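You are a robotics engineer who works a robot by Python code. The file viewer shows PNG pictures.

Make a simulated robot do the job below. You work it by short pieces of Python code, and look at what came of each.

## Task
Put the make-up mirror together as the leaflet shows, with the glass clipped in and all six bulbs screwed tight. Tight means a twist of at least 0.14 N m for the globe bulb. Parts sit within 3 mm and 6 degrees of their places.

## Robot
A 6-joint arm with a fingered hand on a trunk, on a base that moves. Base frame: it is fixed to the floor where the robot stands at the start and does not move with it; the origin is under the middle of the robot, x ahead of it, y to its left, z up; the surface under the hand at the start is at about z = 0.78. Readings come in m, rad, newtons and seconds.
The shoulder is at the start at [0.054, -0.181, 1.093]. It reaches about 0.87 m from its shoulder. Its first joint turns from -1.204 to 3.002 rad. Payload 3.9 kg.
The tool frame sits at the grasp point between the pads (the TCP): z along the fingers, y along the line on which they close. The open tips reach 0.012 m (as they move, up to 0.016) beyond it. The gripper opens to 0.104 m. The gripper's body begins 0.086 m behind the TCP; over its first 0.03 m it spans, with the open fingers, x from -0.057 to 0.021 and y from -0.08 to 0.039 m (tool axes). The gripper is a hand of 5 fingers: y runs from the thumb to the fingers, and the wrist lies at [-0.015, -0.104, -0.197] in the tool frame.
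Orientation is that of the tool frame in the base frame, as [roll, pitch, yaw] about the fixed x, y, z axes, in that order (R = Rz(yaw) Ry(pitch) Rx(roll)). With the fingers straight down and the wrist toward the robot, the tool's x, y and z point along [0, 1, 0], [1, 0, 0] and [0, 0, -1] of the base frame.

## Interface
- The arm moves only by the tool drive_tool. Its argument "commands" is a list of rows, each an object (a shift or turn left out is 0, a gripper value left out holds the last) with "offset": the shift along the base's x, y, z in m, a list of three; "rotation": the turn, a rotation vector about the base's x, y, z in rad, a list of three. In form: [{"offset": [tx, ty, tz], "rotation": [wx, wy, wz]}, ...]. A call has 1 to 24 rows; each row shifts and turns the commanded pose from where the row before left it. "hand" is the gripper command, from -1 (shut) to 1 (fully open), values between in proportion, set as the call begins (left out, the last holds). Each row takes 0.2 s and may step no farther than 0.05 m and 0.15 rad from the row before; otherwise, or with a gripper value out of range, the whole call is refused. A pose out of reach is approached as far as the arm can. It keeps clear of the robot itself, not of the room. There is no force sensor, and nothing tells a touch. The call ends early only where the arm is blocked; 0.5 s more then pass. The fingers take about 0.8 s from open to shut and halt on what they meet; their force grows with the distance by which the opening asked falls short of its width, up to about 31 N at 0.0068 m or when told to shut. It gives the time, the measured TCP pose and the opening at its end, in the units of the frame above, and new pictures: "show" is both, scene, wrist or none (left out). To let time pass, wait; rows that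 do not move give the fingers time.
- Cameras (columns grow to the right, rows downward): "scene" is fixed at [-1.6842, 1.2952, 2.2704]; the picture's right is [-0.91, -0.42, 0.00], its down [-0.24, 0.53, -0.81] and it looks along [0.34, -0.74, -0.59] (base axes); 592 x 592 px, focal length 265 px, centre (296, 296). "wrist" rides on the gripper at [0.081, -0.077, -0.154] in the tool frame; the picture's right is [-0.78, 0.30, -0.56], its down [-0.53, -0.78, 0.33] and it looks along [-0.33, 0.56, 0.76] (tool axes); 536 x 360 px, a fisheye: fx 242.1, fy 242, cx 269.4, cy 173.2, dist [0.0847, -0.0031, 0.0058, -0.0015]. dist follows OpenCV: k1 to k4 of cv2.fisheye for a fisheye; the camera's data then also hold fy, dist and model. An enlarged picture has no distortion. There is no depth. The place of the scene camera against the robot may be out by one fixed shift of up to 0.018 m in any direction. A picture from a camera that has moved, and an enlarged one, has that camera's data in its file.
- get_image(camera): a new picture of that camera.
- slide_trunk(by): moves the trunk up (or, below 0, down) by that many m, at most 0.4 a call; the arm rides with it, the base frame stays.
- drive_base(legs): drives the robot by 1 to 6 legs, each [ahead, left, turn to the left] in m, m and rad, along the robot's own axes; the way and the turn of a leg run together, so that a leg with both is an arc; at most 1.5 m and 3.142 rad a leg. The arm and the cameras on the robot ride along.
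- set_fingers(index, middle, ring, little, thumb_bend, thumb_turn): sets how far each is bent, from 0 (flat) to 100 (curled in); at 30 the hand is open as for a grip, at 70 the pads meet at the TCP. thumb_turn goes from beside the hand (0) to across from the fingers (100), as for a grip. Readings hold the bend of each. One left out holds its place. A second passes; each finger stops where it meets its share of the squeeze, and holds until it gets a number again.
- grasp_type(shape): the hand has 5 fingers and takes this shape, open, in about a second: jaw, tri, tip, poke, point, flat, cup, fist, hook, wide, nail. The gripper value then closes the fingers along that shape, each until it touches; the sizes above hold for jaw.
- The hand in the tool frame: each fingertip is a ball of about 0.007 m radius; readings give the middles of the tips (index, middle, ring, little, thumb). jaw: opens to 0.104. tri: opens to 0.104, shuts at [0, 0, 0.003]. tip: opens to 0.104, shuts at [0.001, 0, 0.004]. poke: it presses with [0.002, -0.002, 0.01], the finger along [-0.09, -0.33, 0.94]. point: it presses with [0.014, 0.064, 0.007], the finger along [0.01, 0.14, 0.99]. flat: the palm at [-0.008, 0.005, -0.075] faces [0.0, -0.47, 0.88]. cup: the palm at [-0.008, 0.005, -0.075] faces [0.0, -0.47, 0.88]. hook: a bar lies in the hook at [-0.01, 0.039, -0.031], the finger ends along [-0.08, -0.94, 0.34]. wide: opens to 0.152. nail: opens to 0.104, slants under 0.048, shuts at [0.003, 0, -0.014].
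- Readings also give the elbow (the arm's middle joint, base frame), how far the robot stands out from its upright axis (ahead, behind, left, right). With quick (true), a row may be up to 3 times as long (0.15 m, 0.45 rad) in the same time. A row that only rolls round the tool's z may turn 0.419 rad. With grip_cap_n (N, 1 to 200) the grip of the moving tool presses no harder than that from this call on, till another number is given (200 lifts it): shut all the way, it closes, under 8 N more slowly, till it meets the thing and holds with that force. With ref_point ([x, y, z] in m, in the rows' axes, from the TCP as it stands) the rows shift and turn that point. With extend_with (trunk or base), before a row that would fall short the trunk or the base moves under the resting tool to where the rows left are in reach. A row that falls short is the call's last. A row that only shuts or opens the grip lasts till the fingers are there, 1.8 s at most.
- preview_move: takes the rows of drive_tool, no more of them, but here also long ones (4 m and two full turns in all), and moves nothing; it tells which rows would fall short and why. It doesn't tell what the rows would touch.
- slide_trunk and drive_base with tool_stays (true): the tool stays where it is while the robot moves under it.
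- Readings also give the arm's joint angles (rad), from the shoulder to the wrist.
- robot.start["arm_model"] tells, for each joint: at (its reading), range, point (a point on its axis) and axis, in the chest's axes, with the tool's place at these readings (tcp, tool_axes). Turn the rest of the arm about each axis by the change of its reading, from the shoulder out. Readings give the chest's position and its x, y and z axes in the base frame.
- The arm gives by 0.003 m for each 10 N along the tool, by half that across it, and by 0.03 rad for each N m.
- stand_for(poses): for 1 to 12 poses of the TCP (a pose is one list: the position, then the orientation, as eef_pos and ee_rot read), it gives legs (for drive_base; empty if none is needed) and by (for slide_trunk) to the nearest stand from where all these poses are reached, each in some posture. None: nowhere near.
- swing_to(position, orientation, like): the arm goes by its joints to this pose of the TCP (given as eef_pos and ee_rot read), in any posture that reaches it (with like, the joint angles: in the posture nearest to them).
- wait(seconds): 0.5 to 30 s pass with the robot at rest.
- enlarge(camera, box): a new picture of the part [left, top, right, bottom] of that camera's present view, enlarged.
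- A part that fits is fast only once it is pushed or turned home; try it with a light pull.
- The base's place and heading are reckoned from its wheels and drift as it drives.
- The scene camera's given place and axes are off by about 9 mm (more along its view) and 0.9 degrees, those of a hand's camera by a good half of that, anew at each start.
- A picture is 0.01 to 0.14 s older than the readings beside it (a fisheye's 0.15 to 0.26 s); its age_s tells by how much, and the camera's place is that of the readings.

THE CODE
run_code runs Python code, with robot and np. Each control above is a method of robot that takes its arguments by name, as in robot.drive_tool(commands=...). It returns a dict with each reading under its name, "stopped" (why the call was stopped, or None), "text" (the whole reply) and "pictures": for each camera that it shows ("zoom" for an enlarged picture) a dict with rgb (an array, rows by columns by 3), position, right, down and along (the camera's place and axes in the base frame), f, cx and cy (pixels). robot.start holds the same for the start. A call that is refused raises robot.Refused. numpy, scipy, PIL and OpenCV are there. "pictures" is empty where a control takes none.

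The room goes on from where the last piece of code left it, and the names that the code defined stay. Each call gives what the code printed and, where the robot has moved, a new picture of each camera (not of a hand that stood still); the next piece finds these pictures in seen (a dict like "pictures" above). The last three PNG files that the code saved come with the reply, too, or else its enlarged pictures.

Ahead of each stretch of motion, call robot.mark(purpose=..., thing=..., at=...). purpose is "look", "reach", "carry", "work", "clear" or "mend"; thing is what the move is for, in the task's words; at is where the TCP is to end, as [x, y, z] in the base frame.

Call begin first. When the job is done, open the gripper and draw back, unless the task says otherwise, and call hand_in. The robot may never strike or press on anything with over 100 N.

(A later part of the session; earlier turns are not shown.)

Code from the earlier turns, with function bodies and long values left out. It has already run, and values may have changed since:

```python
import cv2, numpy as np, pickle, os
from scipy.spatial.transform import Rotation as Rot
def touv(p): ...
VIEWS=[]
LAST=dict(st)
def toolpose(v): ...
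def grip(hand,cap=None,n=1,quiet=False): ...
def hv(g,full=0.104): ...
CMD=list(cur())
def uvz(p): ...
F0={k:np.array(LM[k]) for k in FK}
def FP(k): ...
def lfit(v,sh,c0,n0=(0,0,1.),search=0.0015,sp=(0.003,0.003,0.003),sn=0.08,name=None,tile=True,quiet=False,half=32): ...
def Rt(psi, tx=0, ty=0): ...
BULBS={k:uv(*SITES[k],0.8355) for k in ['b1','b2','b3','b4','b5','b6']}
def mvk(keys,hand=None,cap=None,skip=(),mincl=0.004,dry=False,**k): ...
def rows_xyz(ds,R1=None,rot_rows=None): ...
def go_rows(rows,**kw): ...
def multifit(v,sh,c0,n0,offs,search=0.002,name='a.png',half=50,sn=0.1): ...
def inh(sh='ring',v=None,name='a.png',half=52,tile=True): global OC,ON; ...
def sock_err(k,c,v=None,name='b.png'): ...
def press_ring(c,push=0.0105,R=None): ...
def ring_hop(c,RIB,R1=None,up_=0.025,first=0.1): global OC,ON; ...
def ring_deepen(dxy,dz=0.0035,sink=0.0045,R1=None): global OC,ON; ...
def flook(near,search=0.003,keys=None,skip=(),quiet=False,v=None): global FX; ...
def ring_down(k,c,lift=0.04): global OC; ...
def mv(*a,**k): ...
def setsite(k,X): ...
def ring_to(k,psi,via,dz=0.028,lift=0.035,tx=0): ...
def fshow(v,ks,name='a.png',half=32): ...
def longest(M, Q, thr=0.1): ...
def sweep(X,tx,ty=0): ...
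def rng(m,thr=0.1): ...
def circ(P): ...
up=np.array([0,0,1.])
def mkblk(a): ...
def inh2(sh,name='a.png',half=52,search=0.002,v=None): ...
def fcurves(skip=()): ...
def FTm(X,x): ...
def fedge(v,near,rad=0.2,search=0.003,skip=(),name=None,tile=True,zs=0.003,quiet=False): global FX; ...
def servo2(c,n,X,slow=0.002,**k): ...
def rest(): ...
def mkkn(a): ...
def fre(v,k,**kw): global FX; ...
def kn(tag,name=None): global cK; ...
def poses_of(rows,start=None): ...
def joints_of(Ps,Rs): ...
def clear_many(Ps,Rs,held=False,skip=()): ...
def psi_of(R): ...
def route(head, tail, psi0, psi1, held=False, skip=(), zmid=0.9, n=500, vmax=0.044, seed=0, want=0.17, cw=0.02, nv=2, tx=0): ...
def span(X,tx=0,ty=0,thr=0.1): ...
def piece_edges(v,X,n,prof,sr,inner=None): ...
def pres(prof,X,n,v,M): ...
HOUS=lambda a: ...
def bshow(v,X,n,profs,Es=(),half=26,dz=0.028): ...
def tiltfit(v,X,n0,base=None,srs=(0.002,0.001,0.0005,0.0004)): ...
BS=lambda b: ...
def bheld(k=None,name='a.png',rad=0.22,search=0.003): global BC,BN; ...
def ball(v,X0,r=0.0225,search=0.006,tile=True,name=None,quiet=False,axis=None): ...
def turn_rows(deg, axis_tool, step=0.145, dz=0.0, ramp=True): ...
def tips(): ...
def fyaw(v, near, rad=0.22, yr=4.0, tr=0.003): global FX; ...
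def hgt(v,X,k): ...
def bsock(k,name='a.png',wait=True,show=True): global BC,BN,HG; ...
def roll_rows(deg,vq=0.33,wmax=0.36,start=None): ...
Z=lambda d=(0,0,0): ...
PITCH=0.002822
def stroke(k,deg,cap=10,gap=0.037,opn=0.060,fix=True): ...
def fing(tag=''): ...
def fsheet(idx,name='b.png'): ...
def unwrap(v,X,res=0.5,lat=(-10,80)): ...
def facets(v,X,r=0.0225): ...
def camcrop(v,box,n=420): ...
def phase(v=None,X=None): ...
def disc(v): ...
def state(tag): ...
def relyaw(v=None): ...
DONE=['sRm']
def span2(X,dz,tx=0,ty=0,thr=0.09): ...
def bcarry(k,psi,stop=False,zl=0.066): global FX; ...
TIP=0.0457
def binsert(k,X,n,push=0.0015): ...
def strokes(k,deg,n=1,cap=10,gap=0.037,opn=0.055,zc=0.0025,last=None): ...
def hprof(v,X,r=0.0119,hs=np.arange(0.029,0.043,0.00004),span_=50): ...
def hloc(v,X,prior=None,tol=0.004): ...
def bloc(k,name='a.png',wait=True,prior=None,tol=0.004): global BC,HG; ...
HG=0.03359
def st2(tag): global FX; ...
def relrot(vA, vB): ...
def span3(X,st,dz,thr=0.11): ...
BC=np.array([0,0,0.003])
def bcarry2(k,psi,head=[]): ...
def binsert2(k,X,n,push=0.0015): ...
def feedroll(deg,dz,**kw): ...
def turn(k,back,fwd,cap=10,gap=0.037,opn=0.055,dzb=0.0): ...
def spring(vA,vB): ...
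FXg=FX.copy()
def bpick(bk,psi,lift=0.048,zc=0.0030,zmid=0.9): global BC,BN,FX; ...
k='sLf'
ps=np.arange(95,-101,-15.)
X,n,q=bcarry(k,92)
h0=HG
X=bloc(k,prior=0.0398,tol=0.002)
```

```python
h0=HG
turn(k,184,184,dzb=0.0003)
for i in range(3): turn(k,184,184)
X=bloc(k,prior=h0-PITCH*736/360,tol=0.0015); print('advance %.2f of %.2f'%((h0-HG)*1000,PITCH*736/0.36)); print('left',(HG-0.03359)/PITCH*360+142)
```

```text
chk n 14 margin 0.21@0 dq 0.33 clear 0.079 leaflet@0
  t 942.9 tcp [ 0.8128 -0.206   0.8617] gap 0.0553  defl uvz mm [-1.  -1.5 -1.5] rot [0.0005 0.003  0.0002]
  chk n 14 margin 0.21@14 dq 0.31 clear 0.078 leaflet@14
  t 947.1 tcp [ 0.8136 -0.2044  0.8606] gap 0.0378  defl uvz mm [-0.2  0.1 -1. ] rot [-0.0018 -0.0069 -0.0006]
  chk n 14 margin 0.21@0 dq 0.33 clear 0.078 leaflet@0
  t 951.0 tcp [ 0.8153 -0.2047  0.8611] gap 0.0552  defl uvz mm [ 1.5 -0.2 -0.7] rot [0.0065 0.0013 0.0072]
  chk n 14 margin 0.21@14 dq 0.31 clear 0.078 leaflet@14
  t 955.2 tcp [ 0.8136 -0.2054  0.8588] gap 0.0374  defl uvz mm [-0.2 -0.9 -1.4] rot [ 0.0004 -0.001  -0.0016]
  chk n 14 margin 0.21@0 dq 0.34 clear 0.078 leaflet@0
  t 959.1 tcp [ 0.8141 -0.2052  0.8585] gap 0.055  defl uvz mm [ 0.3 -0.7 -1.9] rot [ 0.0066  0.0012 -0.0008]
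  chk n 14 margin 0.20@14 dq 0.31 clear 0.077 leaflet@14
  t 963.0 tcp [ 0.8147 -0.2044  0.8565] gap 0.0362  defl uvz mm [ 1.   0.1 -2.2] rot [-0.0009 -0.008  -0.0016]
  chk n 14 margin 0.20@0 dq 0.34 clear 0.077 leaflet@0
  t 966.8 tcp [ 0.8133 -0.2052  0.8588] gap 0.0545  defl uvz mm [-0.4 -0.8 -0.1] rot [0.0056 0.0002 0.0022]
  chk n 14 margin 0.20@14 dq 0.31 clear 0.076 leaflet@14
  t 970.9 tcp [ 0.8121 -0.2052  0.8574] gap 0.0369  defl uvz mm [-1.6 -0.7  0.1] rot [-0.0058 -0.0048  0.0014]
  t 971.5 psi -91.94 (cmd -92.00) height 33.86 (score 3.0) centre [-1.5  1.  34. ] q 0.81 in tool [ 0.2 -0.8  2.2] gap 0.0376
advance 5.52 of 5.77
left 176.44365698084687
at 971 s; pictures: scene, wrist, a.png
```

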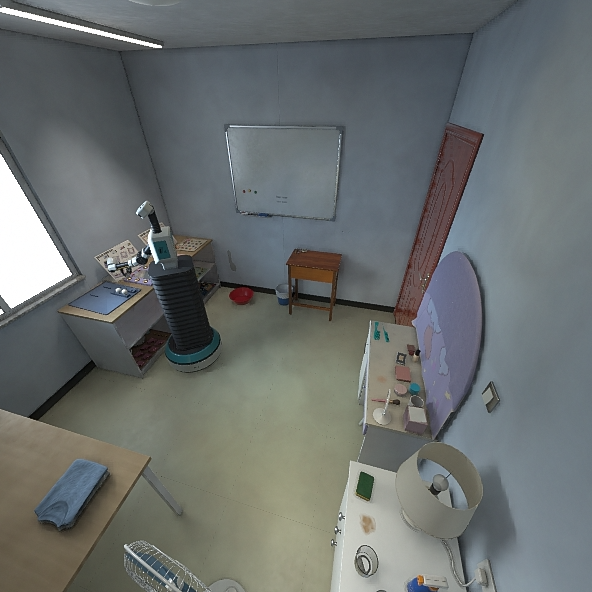

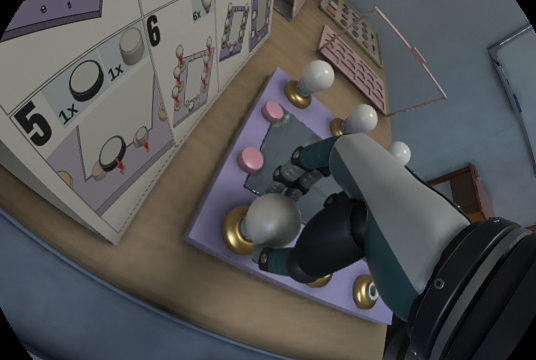

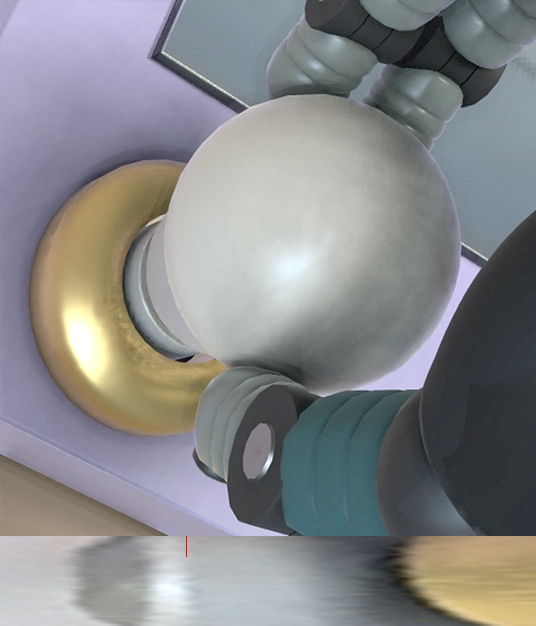

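```python
turn(k,187,172); st2('b4 seat')
```

```text
chk n 14 margin 0.13@13 dq 0.35 clear 0.076 leaflet@0
  t 976.3 tcp [ 0.8136 -0.2038  0.8566] gap 0.0552  defl uvz mm [-0.2  0.7 -0.9] rot [0.0032 0.0043 0.0018]
  chk n 13 margin 0.12@1 dq 0.33 clear 0.078 leaflet@8
  t 980.2 tcp [ 0.8133 -0.2058  0.8565] gap 0.0374  defl uvz mm [-0.4 -1.4  0.6] rot [-0.0018  0.0006  0.0036]
  t 980.7 psi -76.67 (cmd -77.00) height 32.57 (score 3.2) centre [-1.4 -0.8 31.8] q 0.81 in tool [ 0.5 -0.2  3.4] gap 0.0365
    b4 seat phase (-5.12, 0.017) disc [264.57 258.25] relyaw -74.77 [-0.5 -0.7 35.2] frame [-20.7 -27.1   0.6] -1.9 [[9.4, 25.7, 3.4], [-9.0, 24.8, 4.5], [0.4, -28.2, 3.1]]
at 981 s; pictures: scene, wrist, a.png
```

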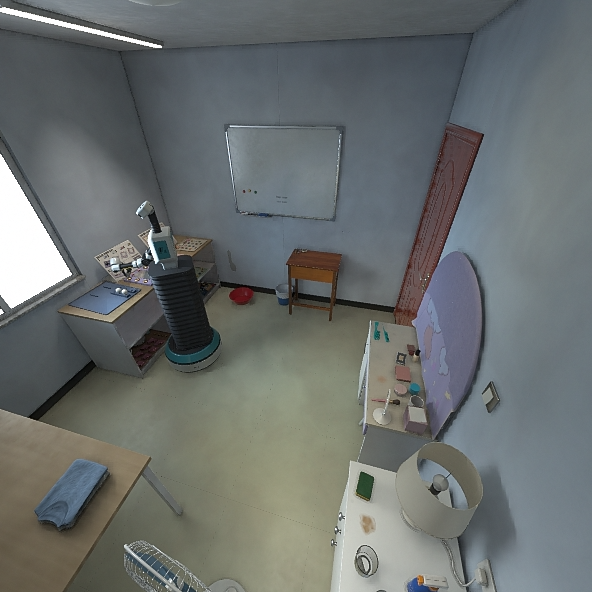

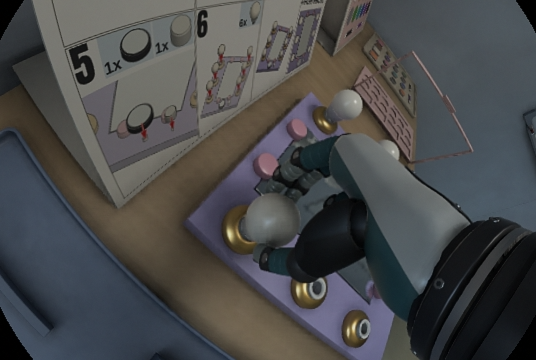

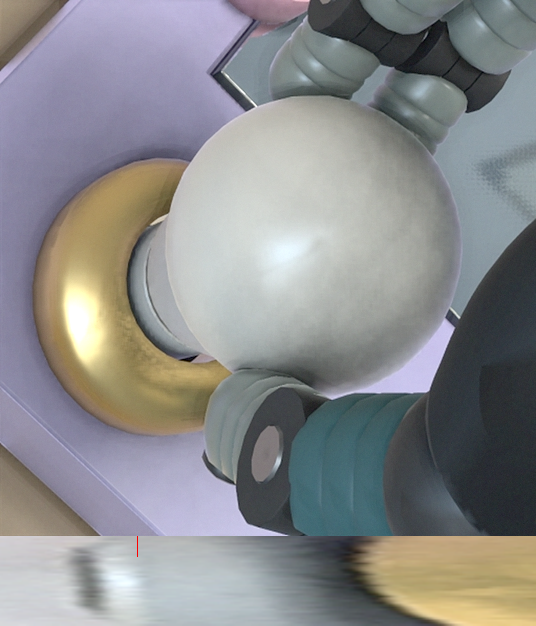

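```python
grip(hv(0.030),20,quiet=True); go_rows(roll_rows(-22,wmax=0.1),skip=(k,)); st2('b4 22'); vA=VIEWS[-1]
```

```text
chk n 5 margin 0.10@5 dq 0.10 clear 0.065 leaflet@5
  t 983.1 tcp [ 0.8145 -0.2042  0.8553] gap 0.0341  defl uvz mm [ 0.7  0.2 -0.6] rot [-0.0036  0.0006  0.0066]
  t 983.6 psi -98.31 (cmd -99.00) height 32.54 (score 3.9) centre [-0.1  1.6 31.9] q 0.83 in tool [ 0.4 -0.3  2.6] gap 0.0333
    b4 22 phase (-0.03, 0.024) disc [266.52 257.59] relyaw -96.54 [-0.3 -0.4 35.4] frame [-21.1 -26.6   0. ] -1.77 [[8.8, 25.5, 3.5], [-9.6, 23.5, 4.3], [-2.9, -27.2, 3.0]]
at 984 s; pictures: scene, wrist, a.png
```

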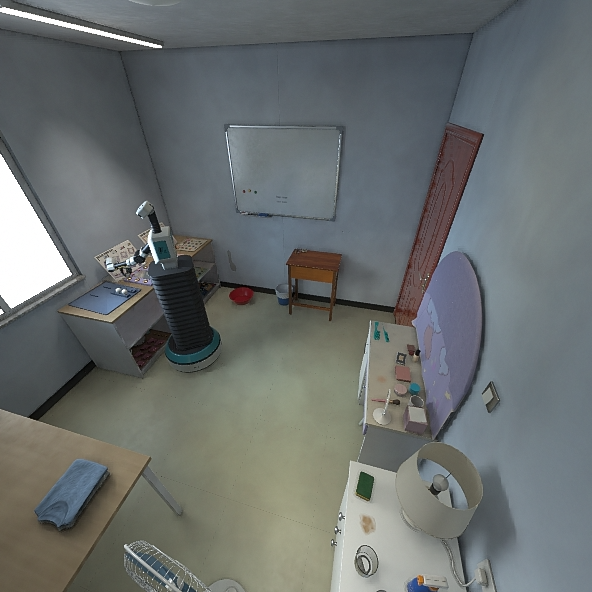

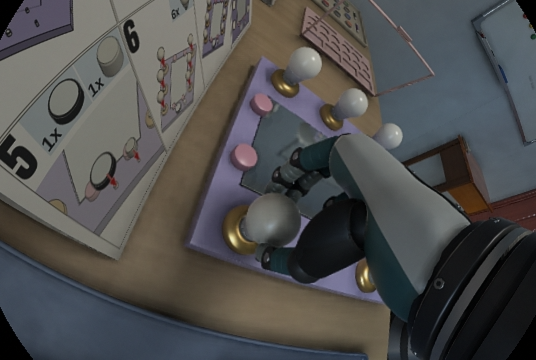

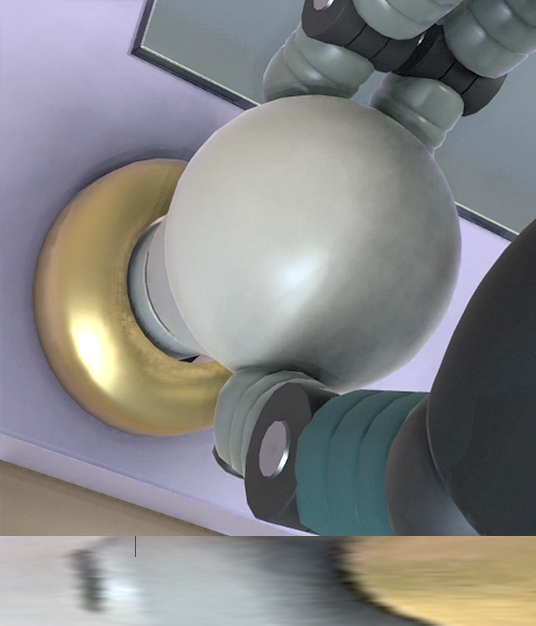

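```python
robot.mark(purpose='clear',thing='bulb',at=[float(x) for x in CMD[0]])
grip(hv(0.056),quiet=True); st2('b4 open'); vB=VIEWS[-1]; spring(vA,vB)
```

```text
t 986.4 psi -98.95 (cmd -99.00) height 32.57 (score 3.9) centre [ 0.1  1.1 31.1] q 0.86 in tool [-0.8  0.1  1.8] gap 0.0563
    b4 open phase (0.43, 0.019) disc [261.63 267.41] relyaw -97.01 [ 0.9  0.  34.6] frame [-21.2 -26.9  -1.2] -1.95 [[9.7, 35.1, 3.9], [-8.1, 36.2, 4.3], [0.1, -35.9, 3.3]]
  spring: shift in tool mm [ 1.03 -0.37  0.95] turn in tool deg [0.049 0.049 0.454] +-0.005 -> 0.26 N m n 275 med res 0.04
at 986 s; pictures: scene, wrist, a.png
```

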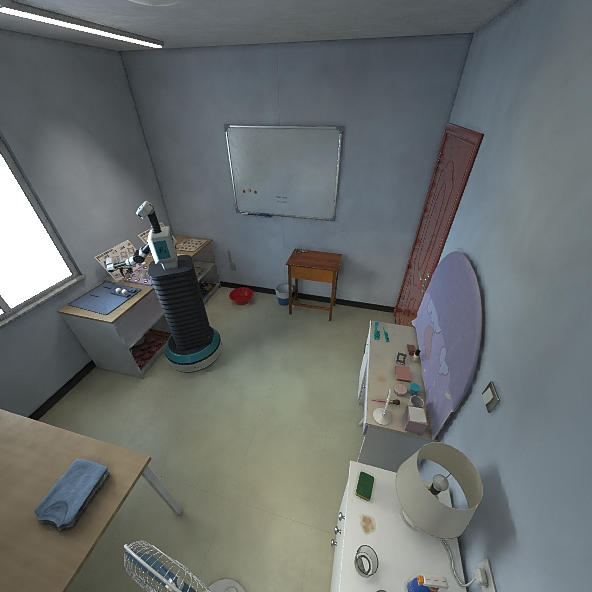

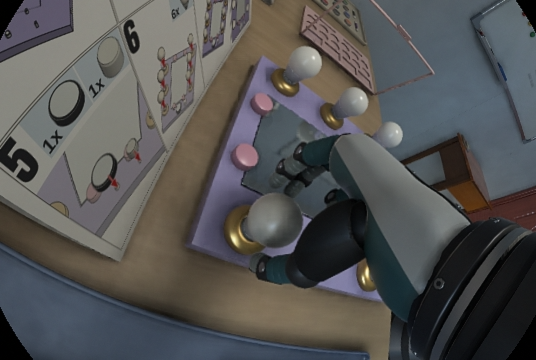

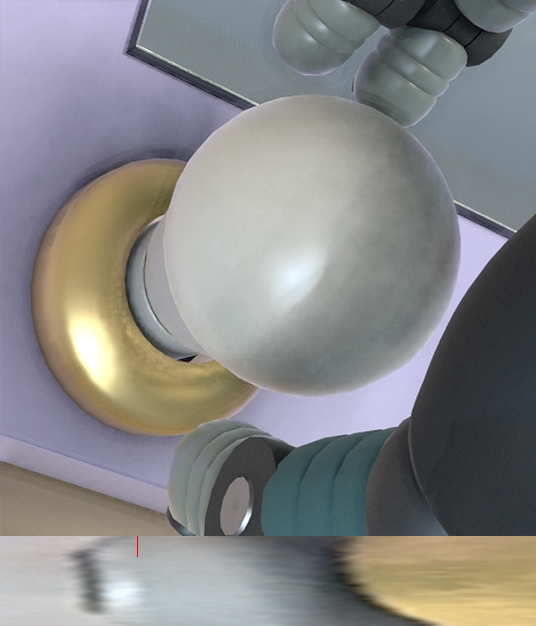

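```python
DONE.append(k); BULBS[k]=F0[k]+[0,0,0.0325]; FX=FXg.copy()
X,n,q=bpick('b2',72)
```

```text
route n 27 margin 0.10 dq 0.15 clear [-9 -9  1 15 19 20 20 21 22 23 24 26 27 29 31 44 60 60 60 44 29 27 25 24 25 25 16 13] [([0.804, -0.184, 0.921], -17), ([0.728, 0.006, 0.895], 30)]
  chk n 27 margin 0.10@0 dq 0.15 clear 0.013 b2@27
  t 993.3 tcp [0.7189 0.0286 0.8754] gap 0.0567  defl uvz mm [-0.4 -0.7 -1.1] rot [ 0.0018  0.0036 -0.0059]
  ball [0.7166 0.0294 0.8349] q 0.91 rms 0.04
  chk n 5 margin 0.45@5 dq 0.03 clear 0.033 b3@5
  t 995.3 tcp [0.7171 0.0289 0.8396] gap 0.0567  defl uvz mm [ 0.8 -0.  -0.4] rot [ 0.0018  0.0036 -0.0059]
  ball [0.7172 0.0283 0.8352] q 0.76 rms 0.07
  before closing [0.4 0.7 3.9]
  globe [0.7163 0.0259 0.8364] q 0.79 in tool [ 0.2 -2.3  3. ] lean uv [-0.1 -3.7] 26 gap 0.0361
at 997 s; pictures: scene, wrist, a.png
```

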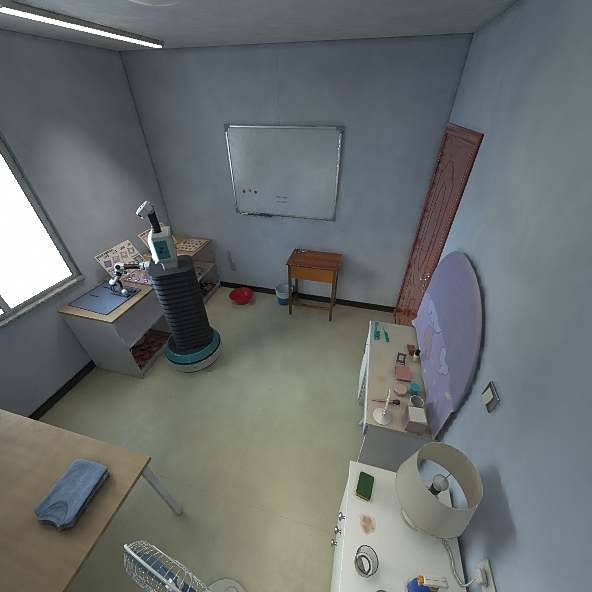

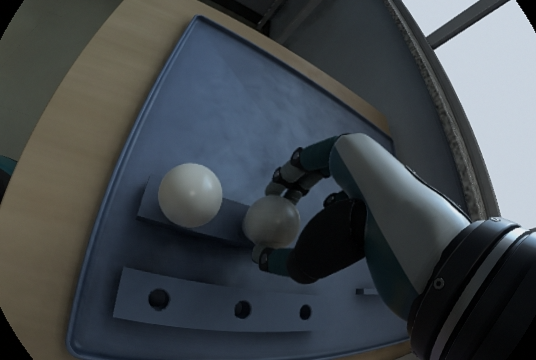

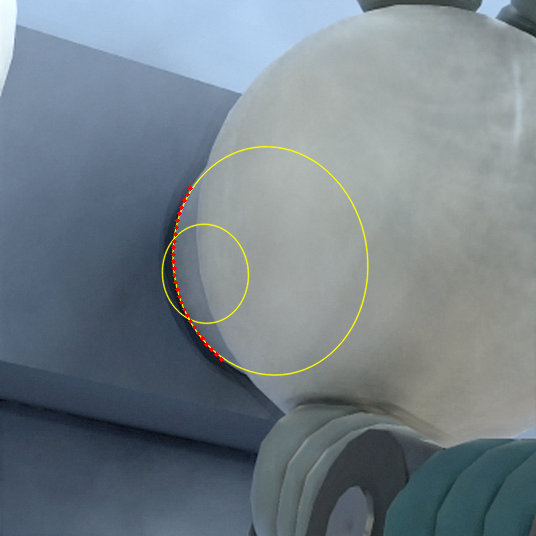

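```python
X,n,q=bheld(); print(tips(),LAST['bend'])
```

```text
globe [0.7165 0.0261 0.8361] q 0.74 in tool [ 0.1 -2.1  3.3] lean uv [-0.1 -3.5] 26 gap 0.0361
[[8.7, 25.6, 3.9], [-9.4, 23.5, 3.4], [-0.9, -29.1, 2.6]] [56.0, 57.0, 100.0, 100.0, 55.0, 100.0]
at 997 s; pictures: a.png
```

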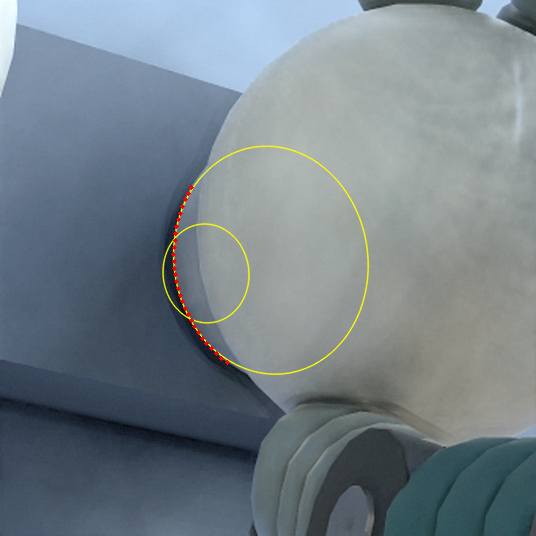

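```python
k='sLm'
X,n,q=bcarry(k,133)
```

```text
route n 15 margin 0.16 dq 0.17 clear [-26 -23 -15  -5  14  34  38  37  36  34  33  31  28  25  19  16] [([0.719, -0.087, 0.899], 110), ([0.718, -0.102, 0.899], 113)]
  chk n 15 margin 0.16@14 dq 0.17 clear 0.033 b3@0
  t 1000.5 tcp [ 0.713  -0.2023  0.8825] gap 0.0367  defl uvz mm [ 0.  -0.1 -0.3] rot [-0.0018  0.0011 -0.0004]
  globe [ 0.7151 -0.2043  0.8772] q 0.75 in tool [ 0.5 -2.7  4.1] lean uv [2.9 0.2] 27 gap 0.0364
frame {'sLn': '47/48', 'pnl': '28/30', 'pnr': '29/30', 'oFLoNL': '42/57', 'oNLoNR': '27/30', 'oFRoFL': '3/6'} shift [-19.7 -26.2  -0.2] rot [-0.1  -0.07 -2.  ] sd mm [0.06 0.08 0.09]
  tip to socket [-3.33 -2.22 10.89] centre [-1.04 -2.07 56.54]
at 1001 s; pictures: scene, wrist, a.png
```

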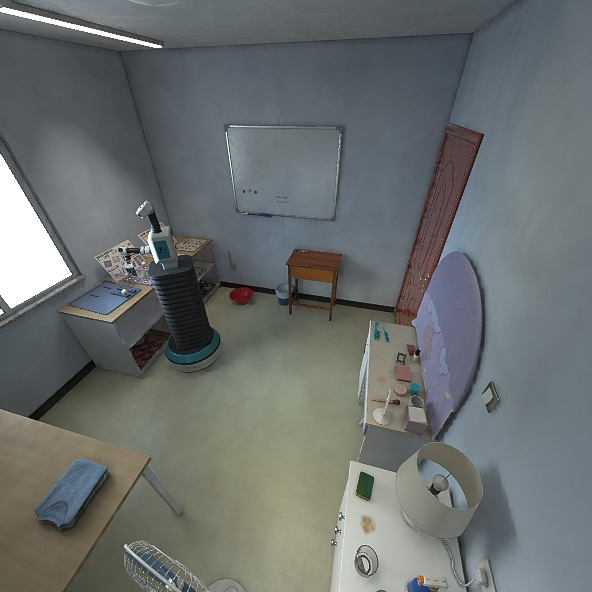

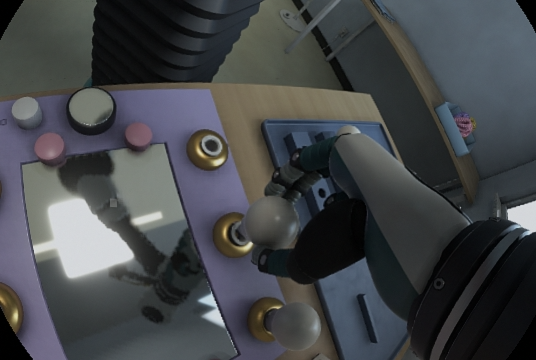

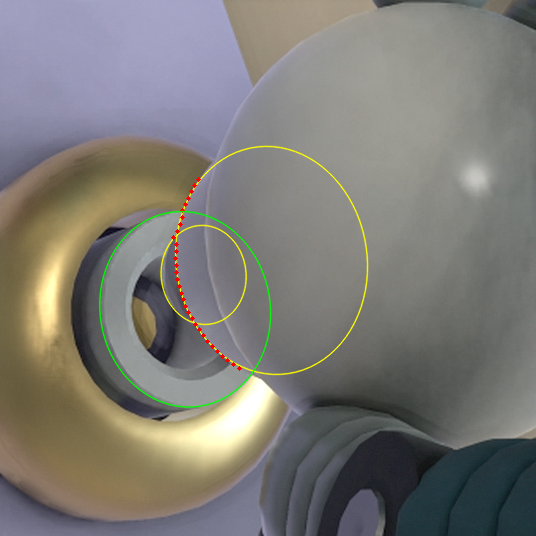

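```python
def binsert3(k,X,n,push=0.0015):
    robot.mark(purpose='work',thing='bulb',at=[float(x) for x in FP(k)+[0,0,0.035]])
    T=X-n*TIP; dt=(FP(k)-T)*[1,1,0]; dc=(FP(k)-X)*[1,1,0]; zt=FP(k)[2]-T[2]; ze=FP(k)[2]+0.04045-push-X[2]; C=CMD[0].copy(); R=CMD[1]
    mvk([(C+dt+up*zt*0.45,R,0.005),(C+dt+up*(zt-0.0025),R,0.0045),(C+dc+up*ze,R,0.0025)],sm=0.3); return bloc(k,prior=0.0405,tol=0.003)
X=binsert3(k,X,n)
v=VIEWS[-1]; nn,qq,Es=tiltfit(v,X,up); print('lean',np.degrees(touv(nn)).round(1),qq)
```

```text
chk n 7 margin 0.16@2 dq 0.02 clear 0.048 sLf@5
  t 1002.9 tcp [ 0.7148 -0.1987  0.8648] gap 0.0381  defl uvz mm [ 0.8  1.5 -0.4] rot [-0.0025  0.0004 -0.0024]
  t 1003.4 psi 132.85 (cmd 133.00) height 40.76 (score 1.2) centre [-1.7  0.5 41.1] q 0.81 in tool [ 0.8 -2.5  2.8] gap 0.0379
lean [ 0.1 -0.1] 29
at 1003 s; pictures: scene, wrist, a.png
```

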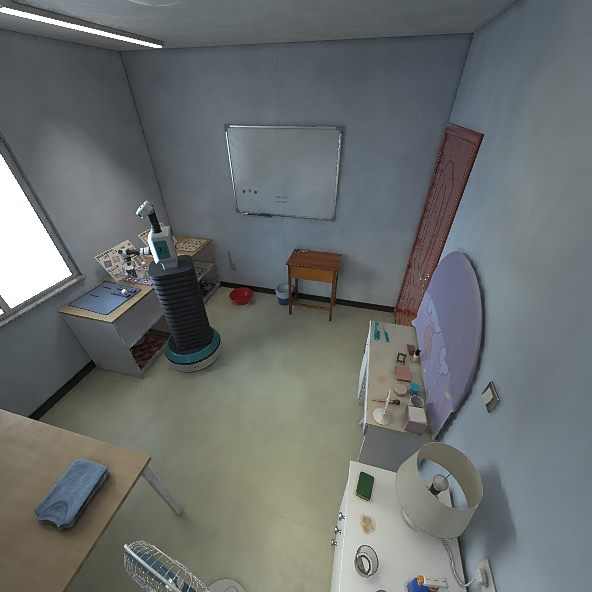

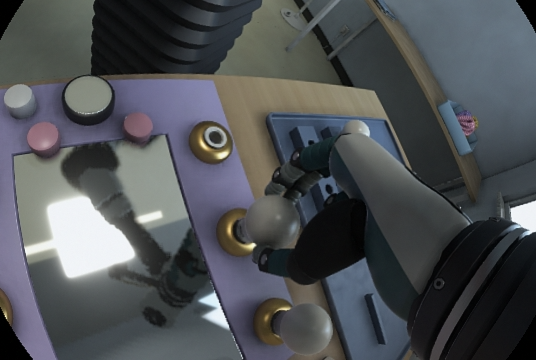

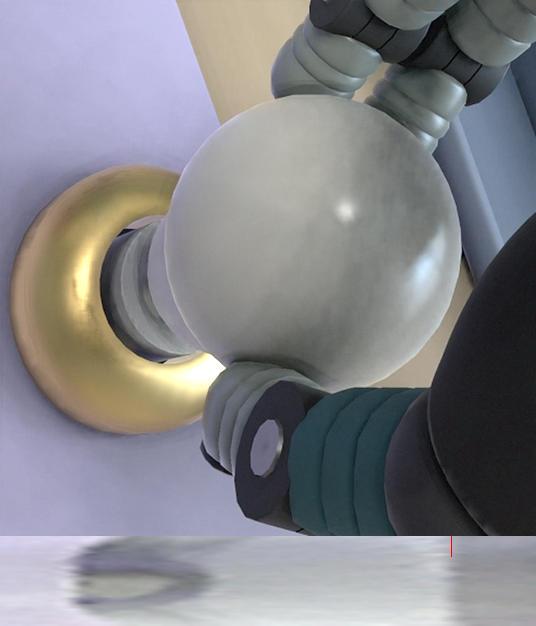

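```python
def orbitroll(deg,dz,bc,**kw):
    rows=feedroll(deg,dz,**kw); R=CMD[1].copy(); bc=np.array([bc[0],bc[1],0])
    for r in rows:
        R2=Rot.from_rotvec(r['rotation']).as_matrix()@R; d=(R-R2)@bc; r['offset']=[float(a+b) for a,b in zip(r['offset'],d)]; R=R2
    return rows
bc0=np.array([0.0005,-0.0024,0]); h0=HG
go_rows(orbitroll(-217,-0.0009,bc0,vq=0.28,wmax=0.3),skip=(k,)); X=bloc(k,prior=0.0396,tol=0.002); print('advance %.2f of %.2f'%((h0-HG)*1000,PITCH*217/0.36))
```

```text
chk n 16 margin 0.13@16 dq 0.28 clear 0.031 sLf@10
  t 1007.2 tcp [ 0.7135 -0.2049  0.8631] gap 0.037  defl uvz mm [-1.5 -0.2 -1.2] rot [-0.0016 -0.0002 -0.0062]
  t 1007.7 psi -84.17 (cmd -84.00) height 39.32 (score 2.6) centre [-1.8 -1.1 38.7] q 0.81 in tool [ 1.6 -3.7  2.5] gap 0.037
advance 1.44 of 1.70
at 1008 s; pictures: scene, wrist, a.png
```

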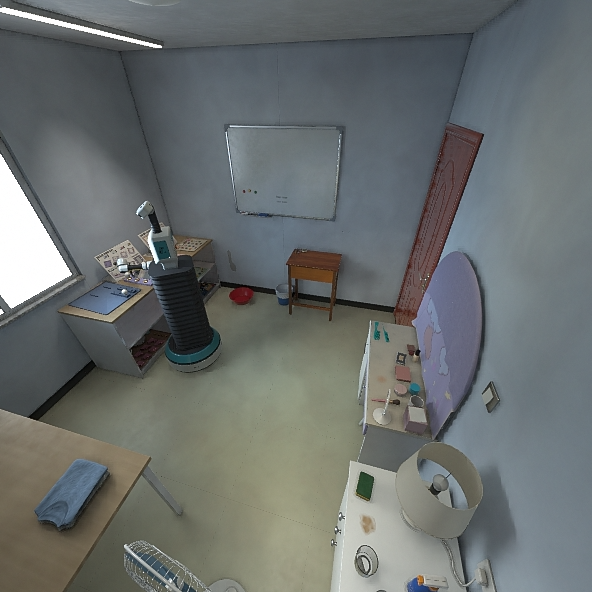

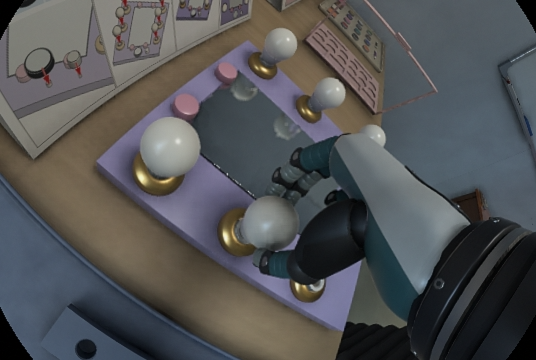

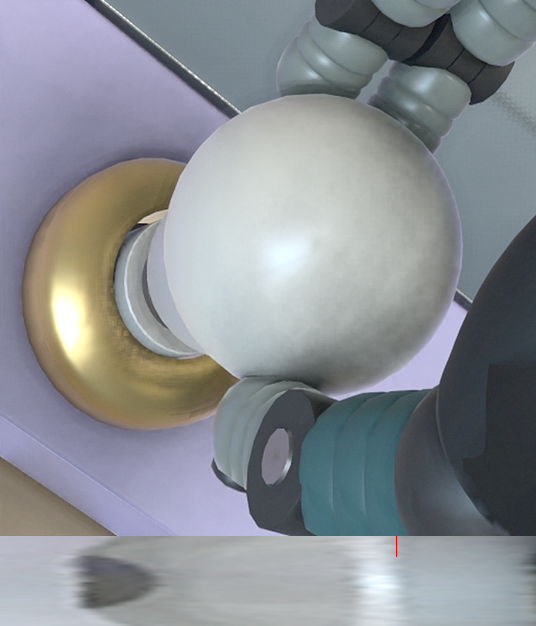

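```python
def turn(k,back,fwd,cap=10,gap=0.037,opn=0.055,dzb=0.0,dxy=None):
    feed=PITCH*fwd/360; rows=roll_rows(back,vq=0.35,wmax=0.4)
    if dxy is not None:
        for r in rows[:4]: r['offset']=[float(a+b/4) for a,b in zip(r['offset'],dxy)]
    go_rows(Z([0,0,0.0002])+rows+Z([0,0,dzb]),hand=hv(opn),skip=(k,))
    go_rows(Z([0,0,-0.0002])+feedroll(-fwd,-feed,vq=0.33,wmax=0.36),hand=hv(gap),grip_cap_n=cap,skip=(k,))
c2=CMD[1]@np.array([BC[0],BC[1],0]); c1=CMD[1]@bc0+Rt(133)@(np.array([0.0008,-0.0025,0])-bc0); dxy=(c1+c2)/2*[1,1,0]; print(uvz(c1)*1000,uvz(c2)*1000)
h0=HG
turn(k,222,225,dxy=dxy,opn=0.057); turn(k,226,226); turn(k,227,227)
X=bloc(k,prior=h0-PITCH*678/360,tol=0.0015); print('advance %.2f of %.2f'%((h0-HG)*1000,PITCH*678/0.36)); print('left',(HG-0.03359)/PITCH*360+142)
```

```text
[0.0952 2.1614 0.    ] [1.2188 3.8582 0.    ]
  chk n 15 margin 0.12@14 dq 0.35 clear 0.034 sLf@6
  t 1011.8 tcp [ 0.7158 -0.2029  0.8636] gap 0.0567  defl uvz mm [ 0.  -1.2 -0.9] rot [0.0058 0.005  0.0033]
  chk n 15 margin 0.11@15 dq 0.33 clear 0.032 sLf@10
  t 1016.0 tcp [ 0.7154 -0.2009  0.8612] gap 0.0381  defl uvz mm [-0.3  0.8 -1.3] rot [ 0.001  -0.008   0.0021]
  chk n 15 margin 0.11@1 dq 0.36 clear 0.032 sLf@6
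  t 1020.0 tcp [ 0.7158 -0.201   0.8611] gap 0.0555  defl uvz mm [ 0.1  0.7 -1.6] rot [ 0.0028  0.0063 -0.0041]
  chk n 15 margin 0.11@15 dq 0.34 clear 0.031 sLf@10
  t 1024.7 tcp [ 0.7154 -0.2018  0.8606] gap 0.0366  defl uvz mm [-0.4 -0.1 -0.2] rot [0.0014 0.0031 0.0011]
  chk n 15 margin 0.11@14 dq 0.36 clear 0.031 sLf@6
  t 1028.8 tcp [ 0.7163 -0.2011  0.8597] gap 0.0552  defl uvz mm [ 0.6  0.6 -1.3] rot [0.0029 0.0035 0.0044]
  chk n 15 margin 0.11@0 dq 0.34 clear 0.030 sLf@10
  t 1033.6 tcp [ 0.7156 -0.2023  0.8588] gap 0.0362  defl uvz mm [-0.1 -0.6 -0.2] rot [0.0001 0.006  0.0021]
  t 1034.2 psi -86.79 (cmd -87.00) height 34.07 (score 3.1) centre [-2.3 -1.1 34.2] q 0.82 in tool [-0.3 -1.   3.5] gap 0.0382
advance 5.25 of 5.31
left 203.23316796596316
at 1034 s; pictures: scene, wrist, a.png
```

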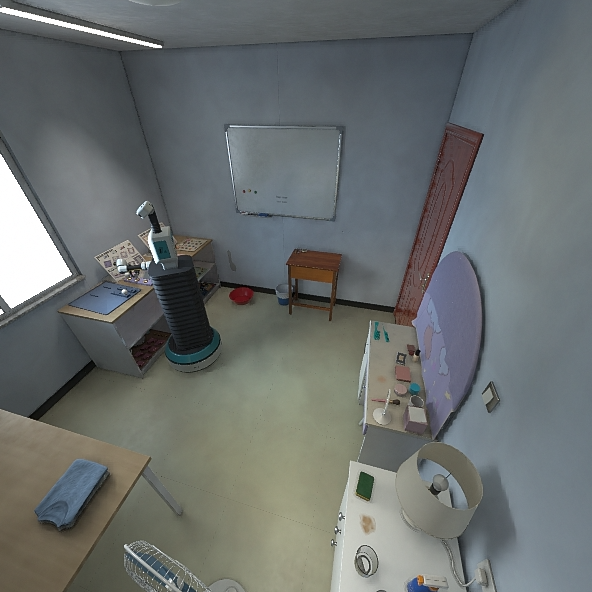

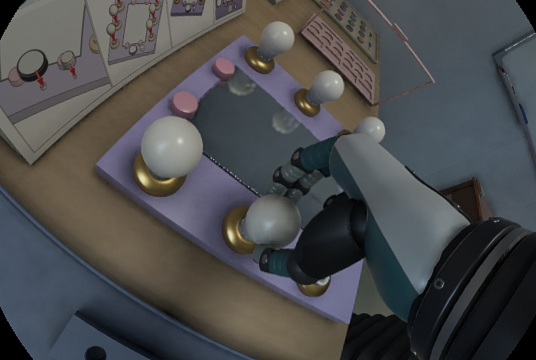

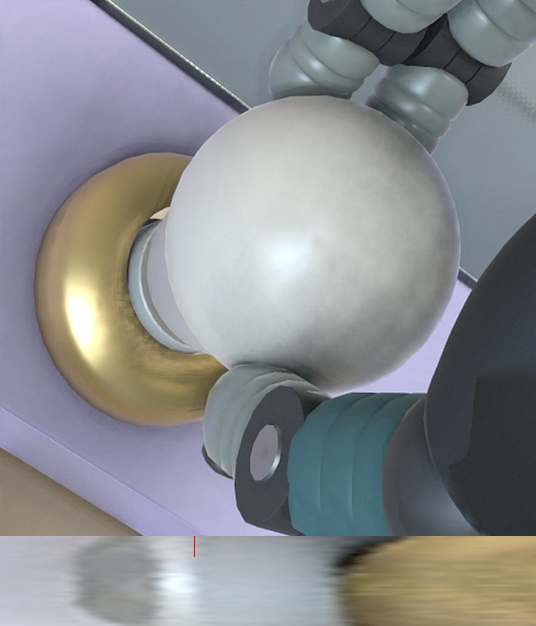

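```python
turn(k,227,202,dzb=-0.0006); st2('b5 seat')
if HG<0.03270:
    grip(hv(0.030),20,quiet=True); go_rows(roll_rows(-22,wmax=0.1),skip=(k,)); st2('b5 22'); vA=VIEWS[-1]
```

```text
chk n 16 margin 0.11@15 dq 0.33 clear 0.030 sLf@6
  t 1038.7 tcp [ 0.7166 -0.2019  0.8588] gap 0.0554  defl uvz mm [ 0.8 -0.3  0.2] rot [0.0051 0.003  0.0004]
  chk n 14 margin 0.11@0 dq 0.33 clear 0.029 sLf@10
  t 1042.8 tcp [ 0.716  -0.2019  0.8575] gap 0.0374  defl uvz mm [ 0.3 -0.3  0.7] rot [-0.0032 -0.0017 -0.0012]
  t 1043.3 psi -61.93 (cmd -62.00) height 32.60 (score 3.6) centre [-1.3 -1.2 31.9] q 0.77 in tool [-0.7 -1.3  4.6] gap 0.0369
    b5 seat phase (-4.64, 0.016) disc [264.67 259.39] relyaw -59.93 [ 1.2 -1.1 36.5] frame [-21.1 -27.1  -0.3] -2.01 [[9.0, 25.4, 4.3], [-9.4, 26.1, 3.9], [0.1, -27.8, 2.8]]
  chk n 5 margin 0.15@5 dq 0.07 clear 0.045 sLf@0
  t 1045.7 tcp [ 0.7164 -0.2015  0.8574] gap 0.0334  defl uvz mm [0.7 0.2 0.6] rot [-0.0014 -0.0022  0.0098]
  t 1046.2 psi -83.29 (cmd -84.00) height 32.51 (score 4.3) centre [ 1.1 -0.6 31.2] q 0.73 in tool [-1.1 -0.7  4. ] gap 0.033
    b5 22 phase (1.16, 0.019) disc [266.37 257.03] relyaw -81.44 [ 1.2 -0.6 36.3] frame [-20.2 -28.3  -0.3] -1.85 [[9.3, 24.2, 4.2], [-9.1, 25.1, 4.4], [-1.0, -26.8, 2.6]]
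at 1046 s; pictures: scene, wrist, a.png
```

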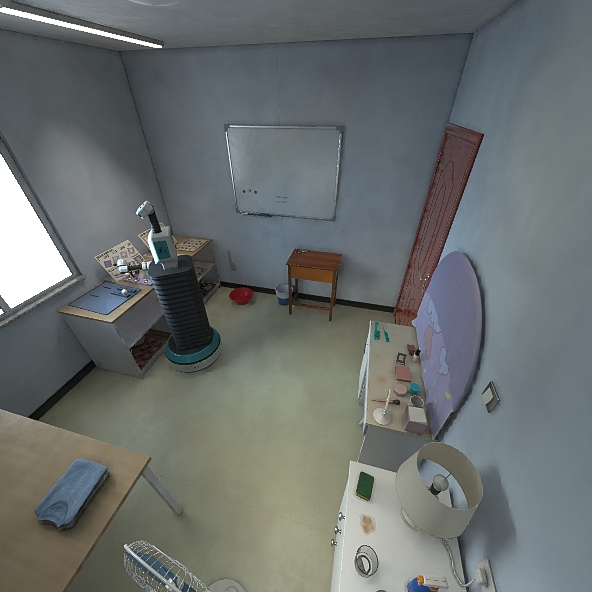

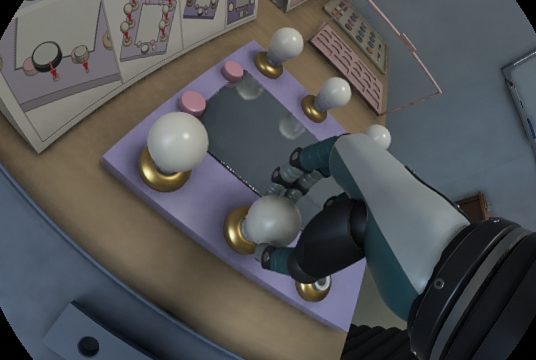

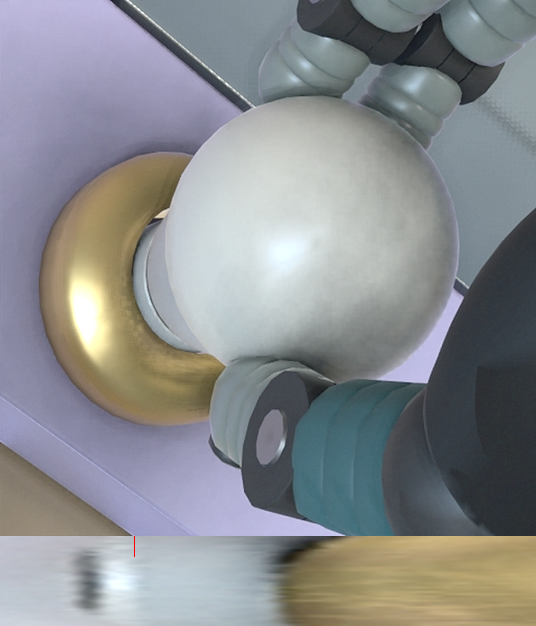

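```python
robot.mark(purpose='clear',thing='bulb',at=[float(x) for x in CMD[0]])
grip(hv(0.056),quiet=True); st2('b5 open'); vB=VIEWS[-1]; spring(vA,vB)
```

```text
t 1048.0 psi -83.90 (cmd -84.00) height 32.54 (score 4.2) centre [-0.4  0.3 30.8] q 0.79 in tool [-0.9 -0.3  4.8] gap 0.0557
    b5 open phase (0.31, 0.021) disc [262.09 268.  ] relyaw -81.95 [ 0.8 -0.4 36.5] frame [-21.6 -27.1  -0.3] -1.96 [[8.7, 35.1, 3.3], [-8.4, 35.2, 4.5], [0.3, -36.2, 3.2]]
  spring: shift in tool mm [-0.37 -0.2  -0.23] turn in tool deg [0.056 0.018 0.504] +-0.004 -> 0.29 N m n 315 med res 0.04
at 1048 s; pictures: scene, wrist, a.png
```

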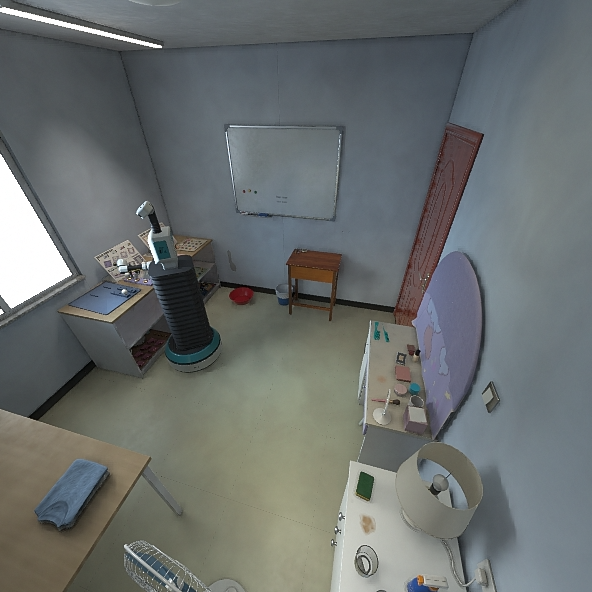

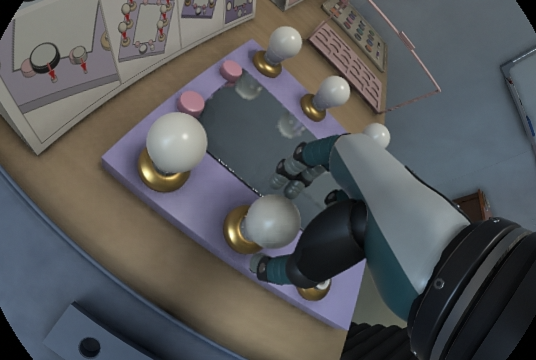

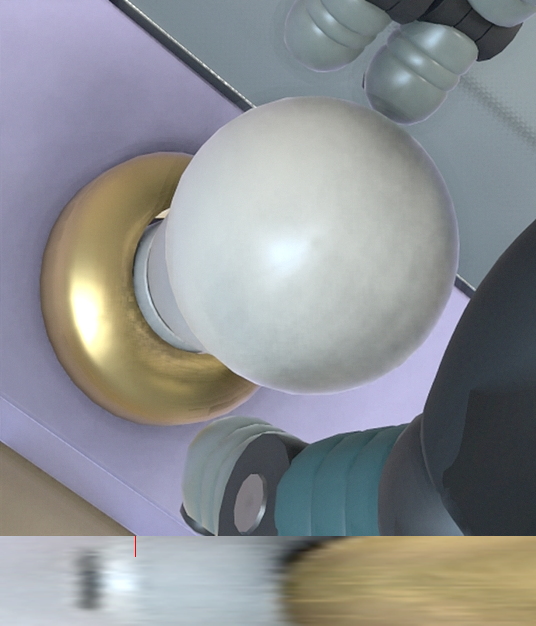

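```python
v=VIEWS[-1]; FX=FXg.copy(); fyaw(v,FP(k),yr=1.0,tr=0.002); fedge(v,FP(k),rad=0.26,skip=('k1','k2',k)+tuple(DONE),search=0.0012,zs=0.0018)
p_,R_=toolpose(v); Xg=p_+R_@BC
for kk in ['sLm','sLf']:
    c0=FP(kk)-up*(0.8211-0.8034); c,nn,q=lfit(v,'ring',c0,search=0.003,sp=(0.003,0.003,0.0005),sn=0.02,name='b.png' if kk=='sLm' else None); print(kk,(uvz(c-c0)*1000).round(1))
FX=FXg.copy()
```

```text
frame {'sLn': '17/17', 'pfl': '15/30', 'pfr': '24/30', 'oFLoNL': '59/64', 'oNLoNR': '18/18', 'oNRoFR': '3/10', 'oFRoFL': '49/49'} shift [-21.6 -27.1  -0.3] rot [ 0.1  -0.1  -1.95] sd mm [0.08 0.03 0.08]
  fit bottom [ 0.7141 -0.204   0.8037] tilt uv deg [-0.1 -0.1] q 0.56
sLm [-0.  -0.7  0.5]
  fit bottom [ 0.8117 -0.2062  0.8035] tilt uv deg [-0.  -0.1] q 0.55
sLf [-0.1  0.6  0.1]
at 1048 s; pictures: b.png
```

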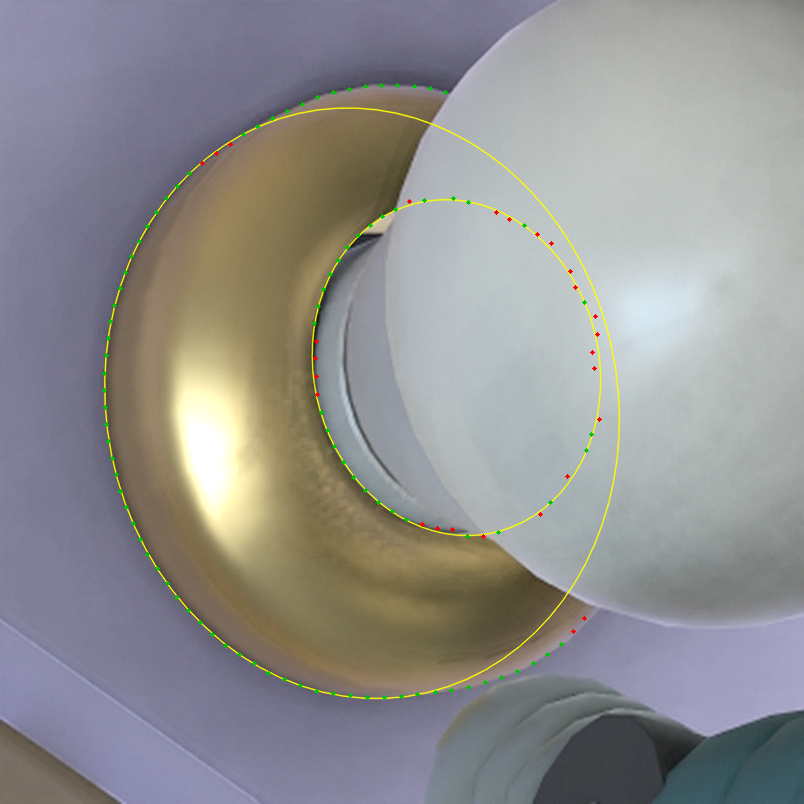

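```python
DONE.append(k); BULBS[k]=F0[k]+[0,0,0.0325]; FX=FXg.copy()
ps=np.arange(150,-81,-10.); 
for hz in [0.044,0.035]:
    q_,m_,el_=joints_of(np.tile(FP('sLn')+[0,0,hz],(len(ps),1)),np.array([Rt(p) for p in ps])); print(m_.round(2),np.abs(np.diff(q_,axis=0)).max(1).round(2))
X,n,q=bpick('b3',85)
```

```text
[0.15 0.3  0.47 0.5  0.43 0.36 0.3  0.27 0.23 0.22 0.28 0.37 0.43 0.42 0.42 0.43 0.45 0.43 0.34 0.27 0.22 0.19 0.16 0.06] [0.16 0.17 0.18 0.2  0.2  0.2  0.27 0.36 0.35 0.28 0.21 0.15 0.13 0.13 0.12 0.11 0.11 0.1  0.11 0.12 0.12 0.13 0.14]
[0.15 0.3  0.46 0.53 0.47 0.41 0.36 0.33 0.28 0.27 0.31 0.39 0.46 0.45 0.45 0.46 0.48 0.42 0.33 0.26 0.21 0.19 0.18 0.09] [0.15 0.17 0.18 0.19 0.19 0.2  0.26 0.33 0.33 0.28 0.22 0.17 0.13 0.12 0.11 0.11 0.11 0.1  0.11 0.12 0.12 0.13 0.14]
  route n 27 margin 0.03 dq 0.17 clear [-8 -8  2 16 15 13 14 18 24 33 35 37 41 47 55 60 60 59 58 57 55 56 57 56 30 23 16 13] [([0.806, -0.068, 0.884], 48), ([0.675, 0.025, 0.889], 80)]
  chk n 27 margin 0.03@3 dq 0.17 clear 0.013 b3@27
  t 1054.4 tcp [0.6491 0.0345 0.878 ] gap 0.057  defl uvz mm [-0.1 -0.   1.5] rot [0.0049 0.0036 0.0004]
  ball [0.6485 0.0359 0.8354] q 0.93 rms 0.04
  chk n 6 margin 0.31@6 dq 0.03 clear 0.144 sLm@6
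  t 1057.3 tcp [0.6473 0.0329 0.8362] gap 0.057  defl uvz mm [ 0.8 -1.7  0.1] rot [ 0.0049  0.0036 -0.0016]
  ball [0.6474 0.0345 0.8361] q 0.93 rms 0.07
  before closing [-0.1  1.5  2.6]
  globe [0.647  0.0318 0.8381] q 0.72 in tool [-0.3 -1.5  0. ] lean uv [ 0.  -5.1] 26 gap 0.037
at 1059 s; pictures: scene, wrist, a.png
```

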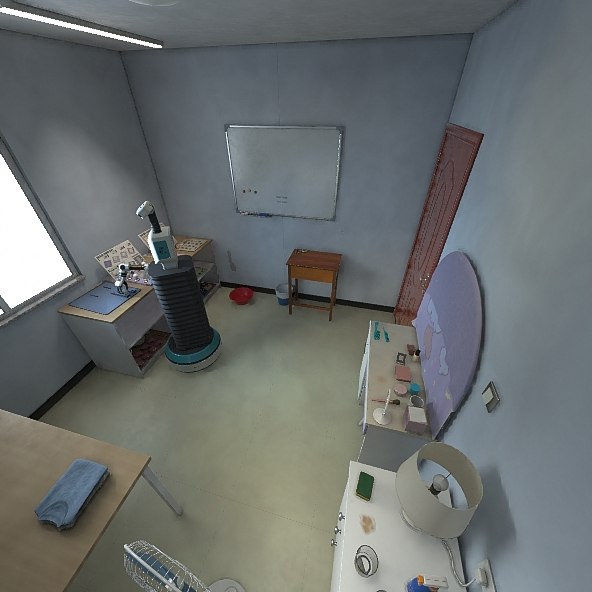

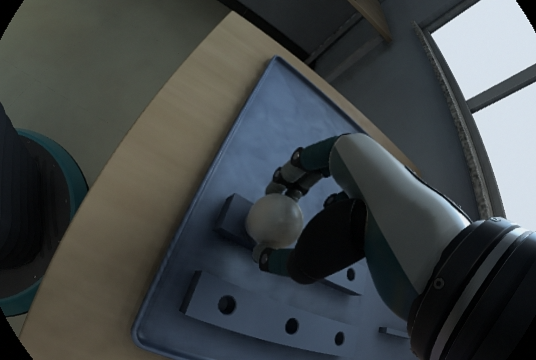

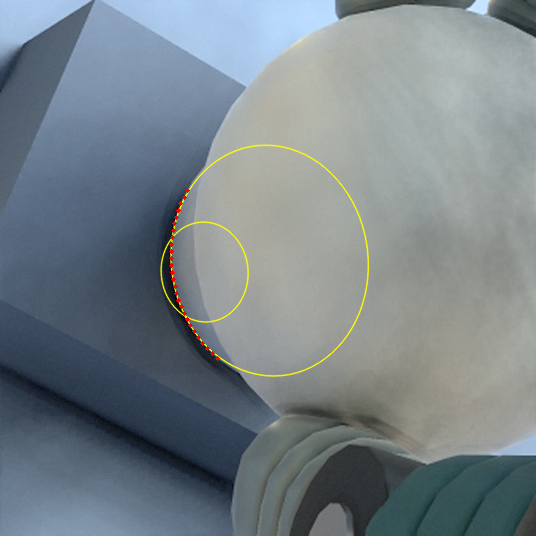

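```python
k='sLn'
X,n,q=bheld(name=None)
X,n,q=bcarry(k,147)
```

```text
globe [0.6471 0.032  0.8379] q 0.75 in tool [-0.4 -1.3  0.3] lean uv [-0. -5.] 26 gap 0.037
  route n 15 margin 0.20 dq 0.15 clear [-30 -27 -18  -9  11  31  34  33  31  29  28  26  24  21  16  13] [([0.634, -0.082, 0.894], 123), ([0.629, -0.108, 0.893], 129)]
  chk n 15 margin 0.20@15 dq 0.15 clear 0.047 sLm@15
  t 1062.5 tcp [ 0.6152 -0.1997  0.8803] gap 0.0359  defl uvz mm [-0.4  0.1  0.5] rot [-0.0017 -0.0044  0.0043]
  globe [ 0.6161 -0.2038  0.8793] q 0.74 in tool [-0.2 -2.1  0.3] lean uv [ 3.  -3.1] 22 gap 0.0362
frame {'pnl': '25/30', 'pnr': '29/30', 'oFLoNL': '28/38', 'oNLoNR': '42/46'} shift [-21.2 -27.1  -0.3] rot [-0.11 -0.03 -1.92] sd mm [0.07 0.05 0.1 ]
  tip to socket [-3.34 -1.66 13.18] centre [-0.94 -4.15 58.74]
at 1063 s; pictures: scene, wrist, a.png
```

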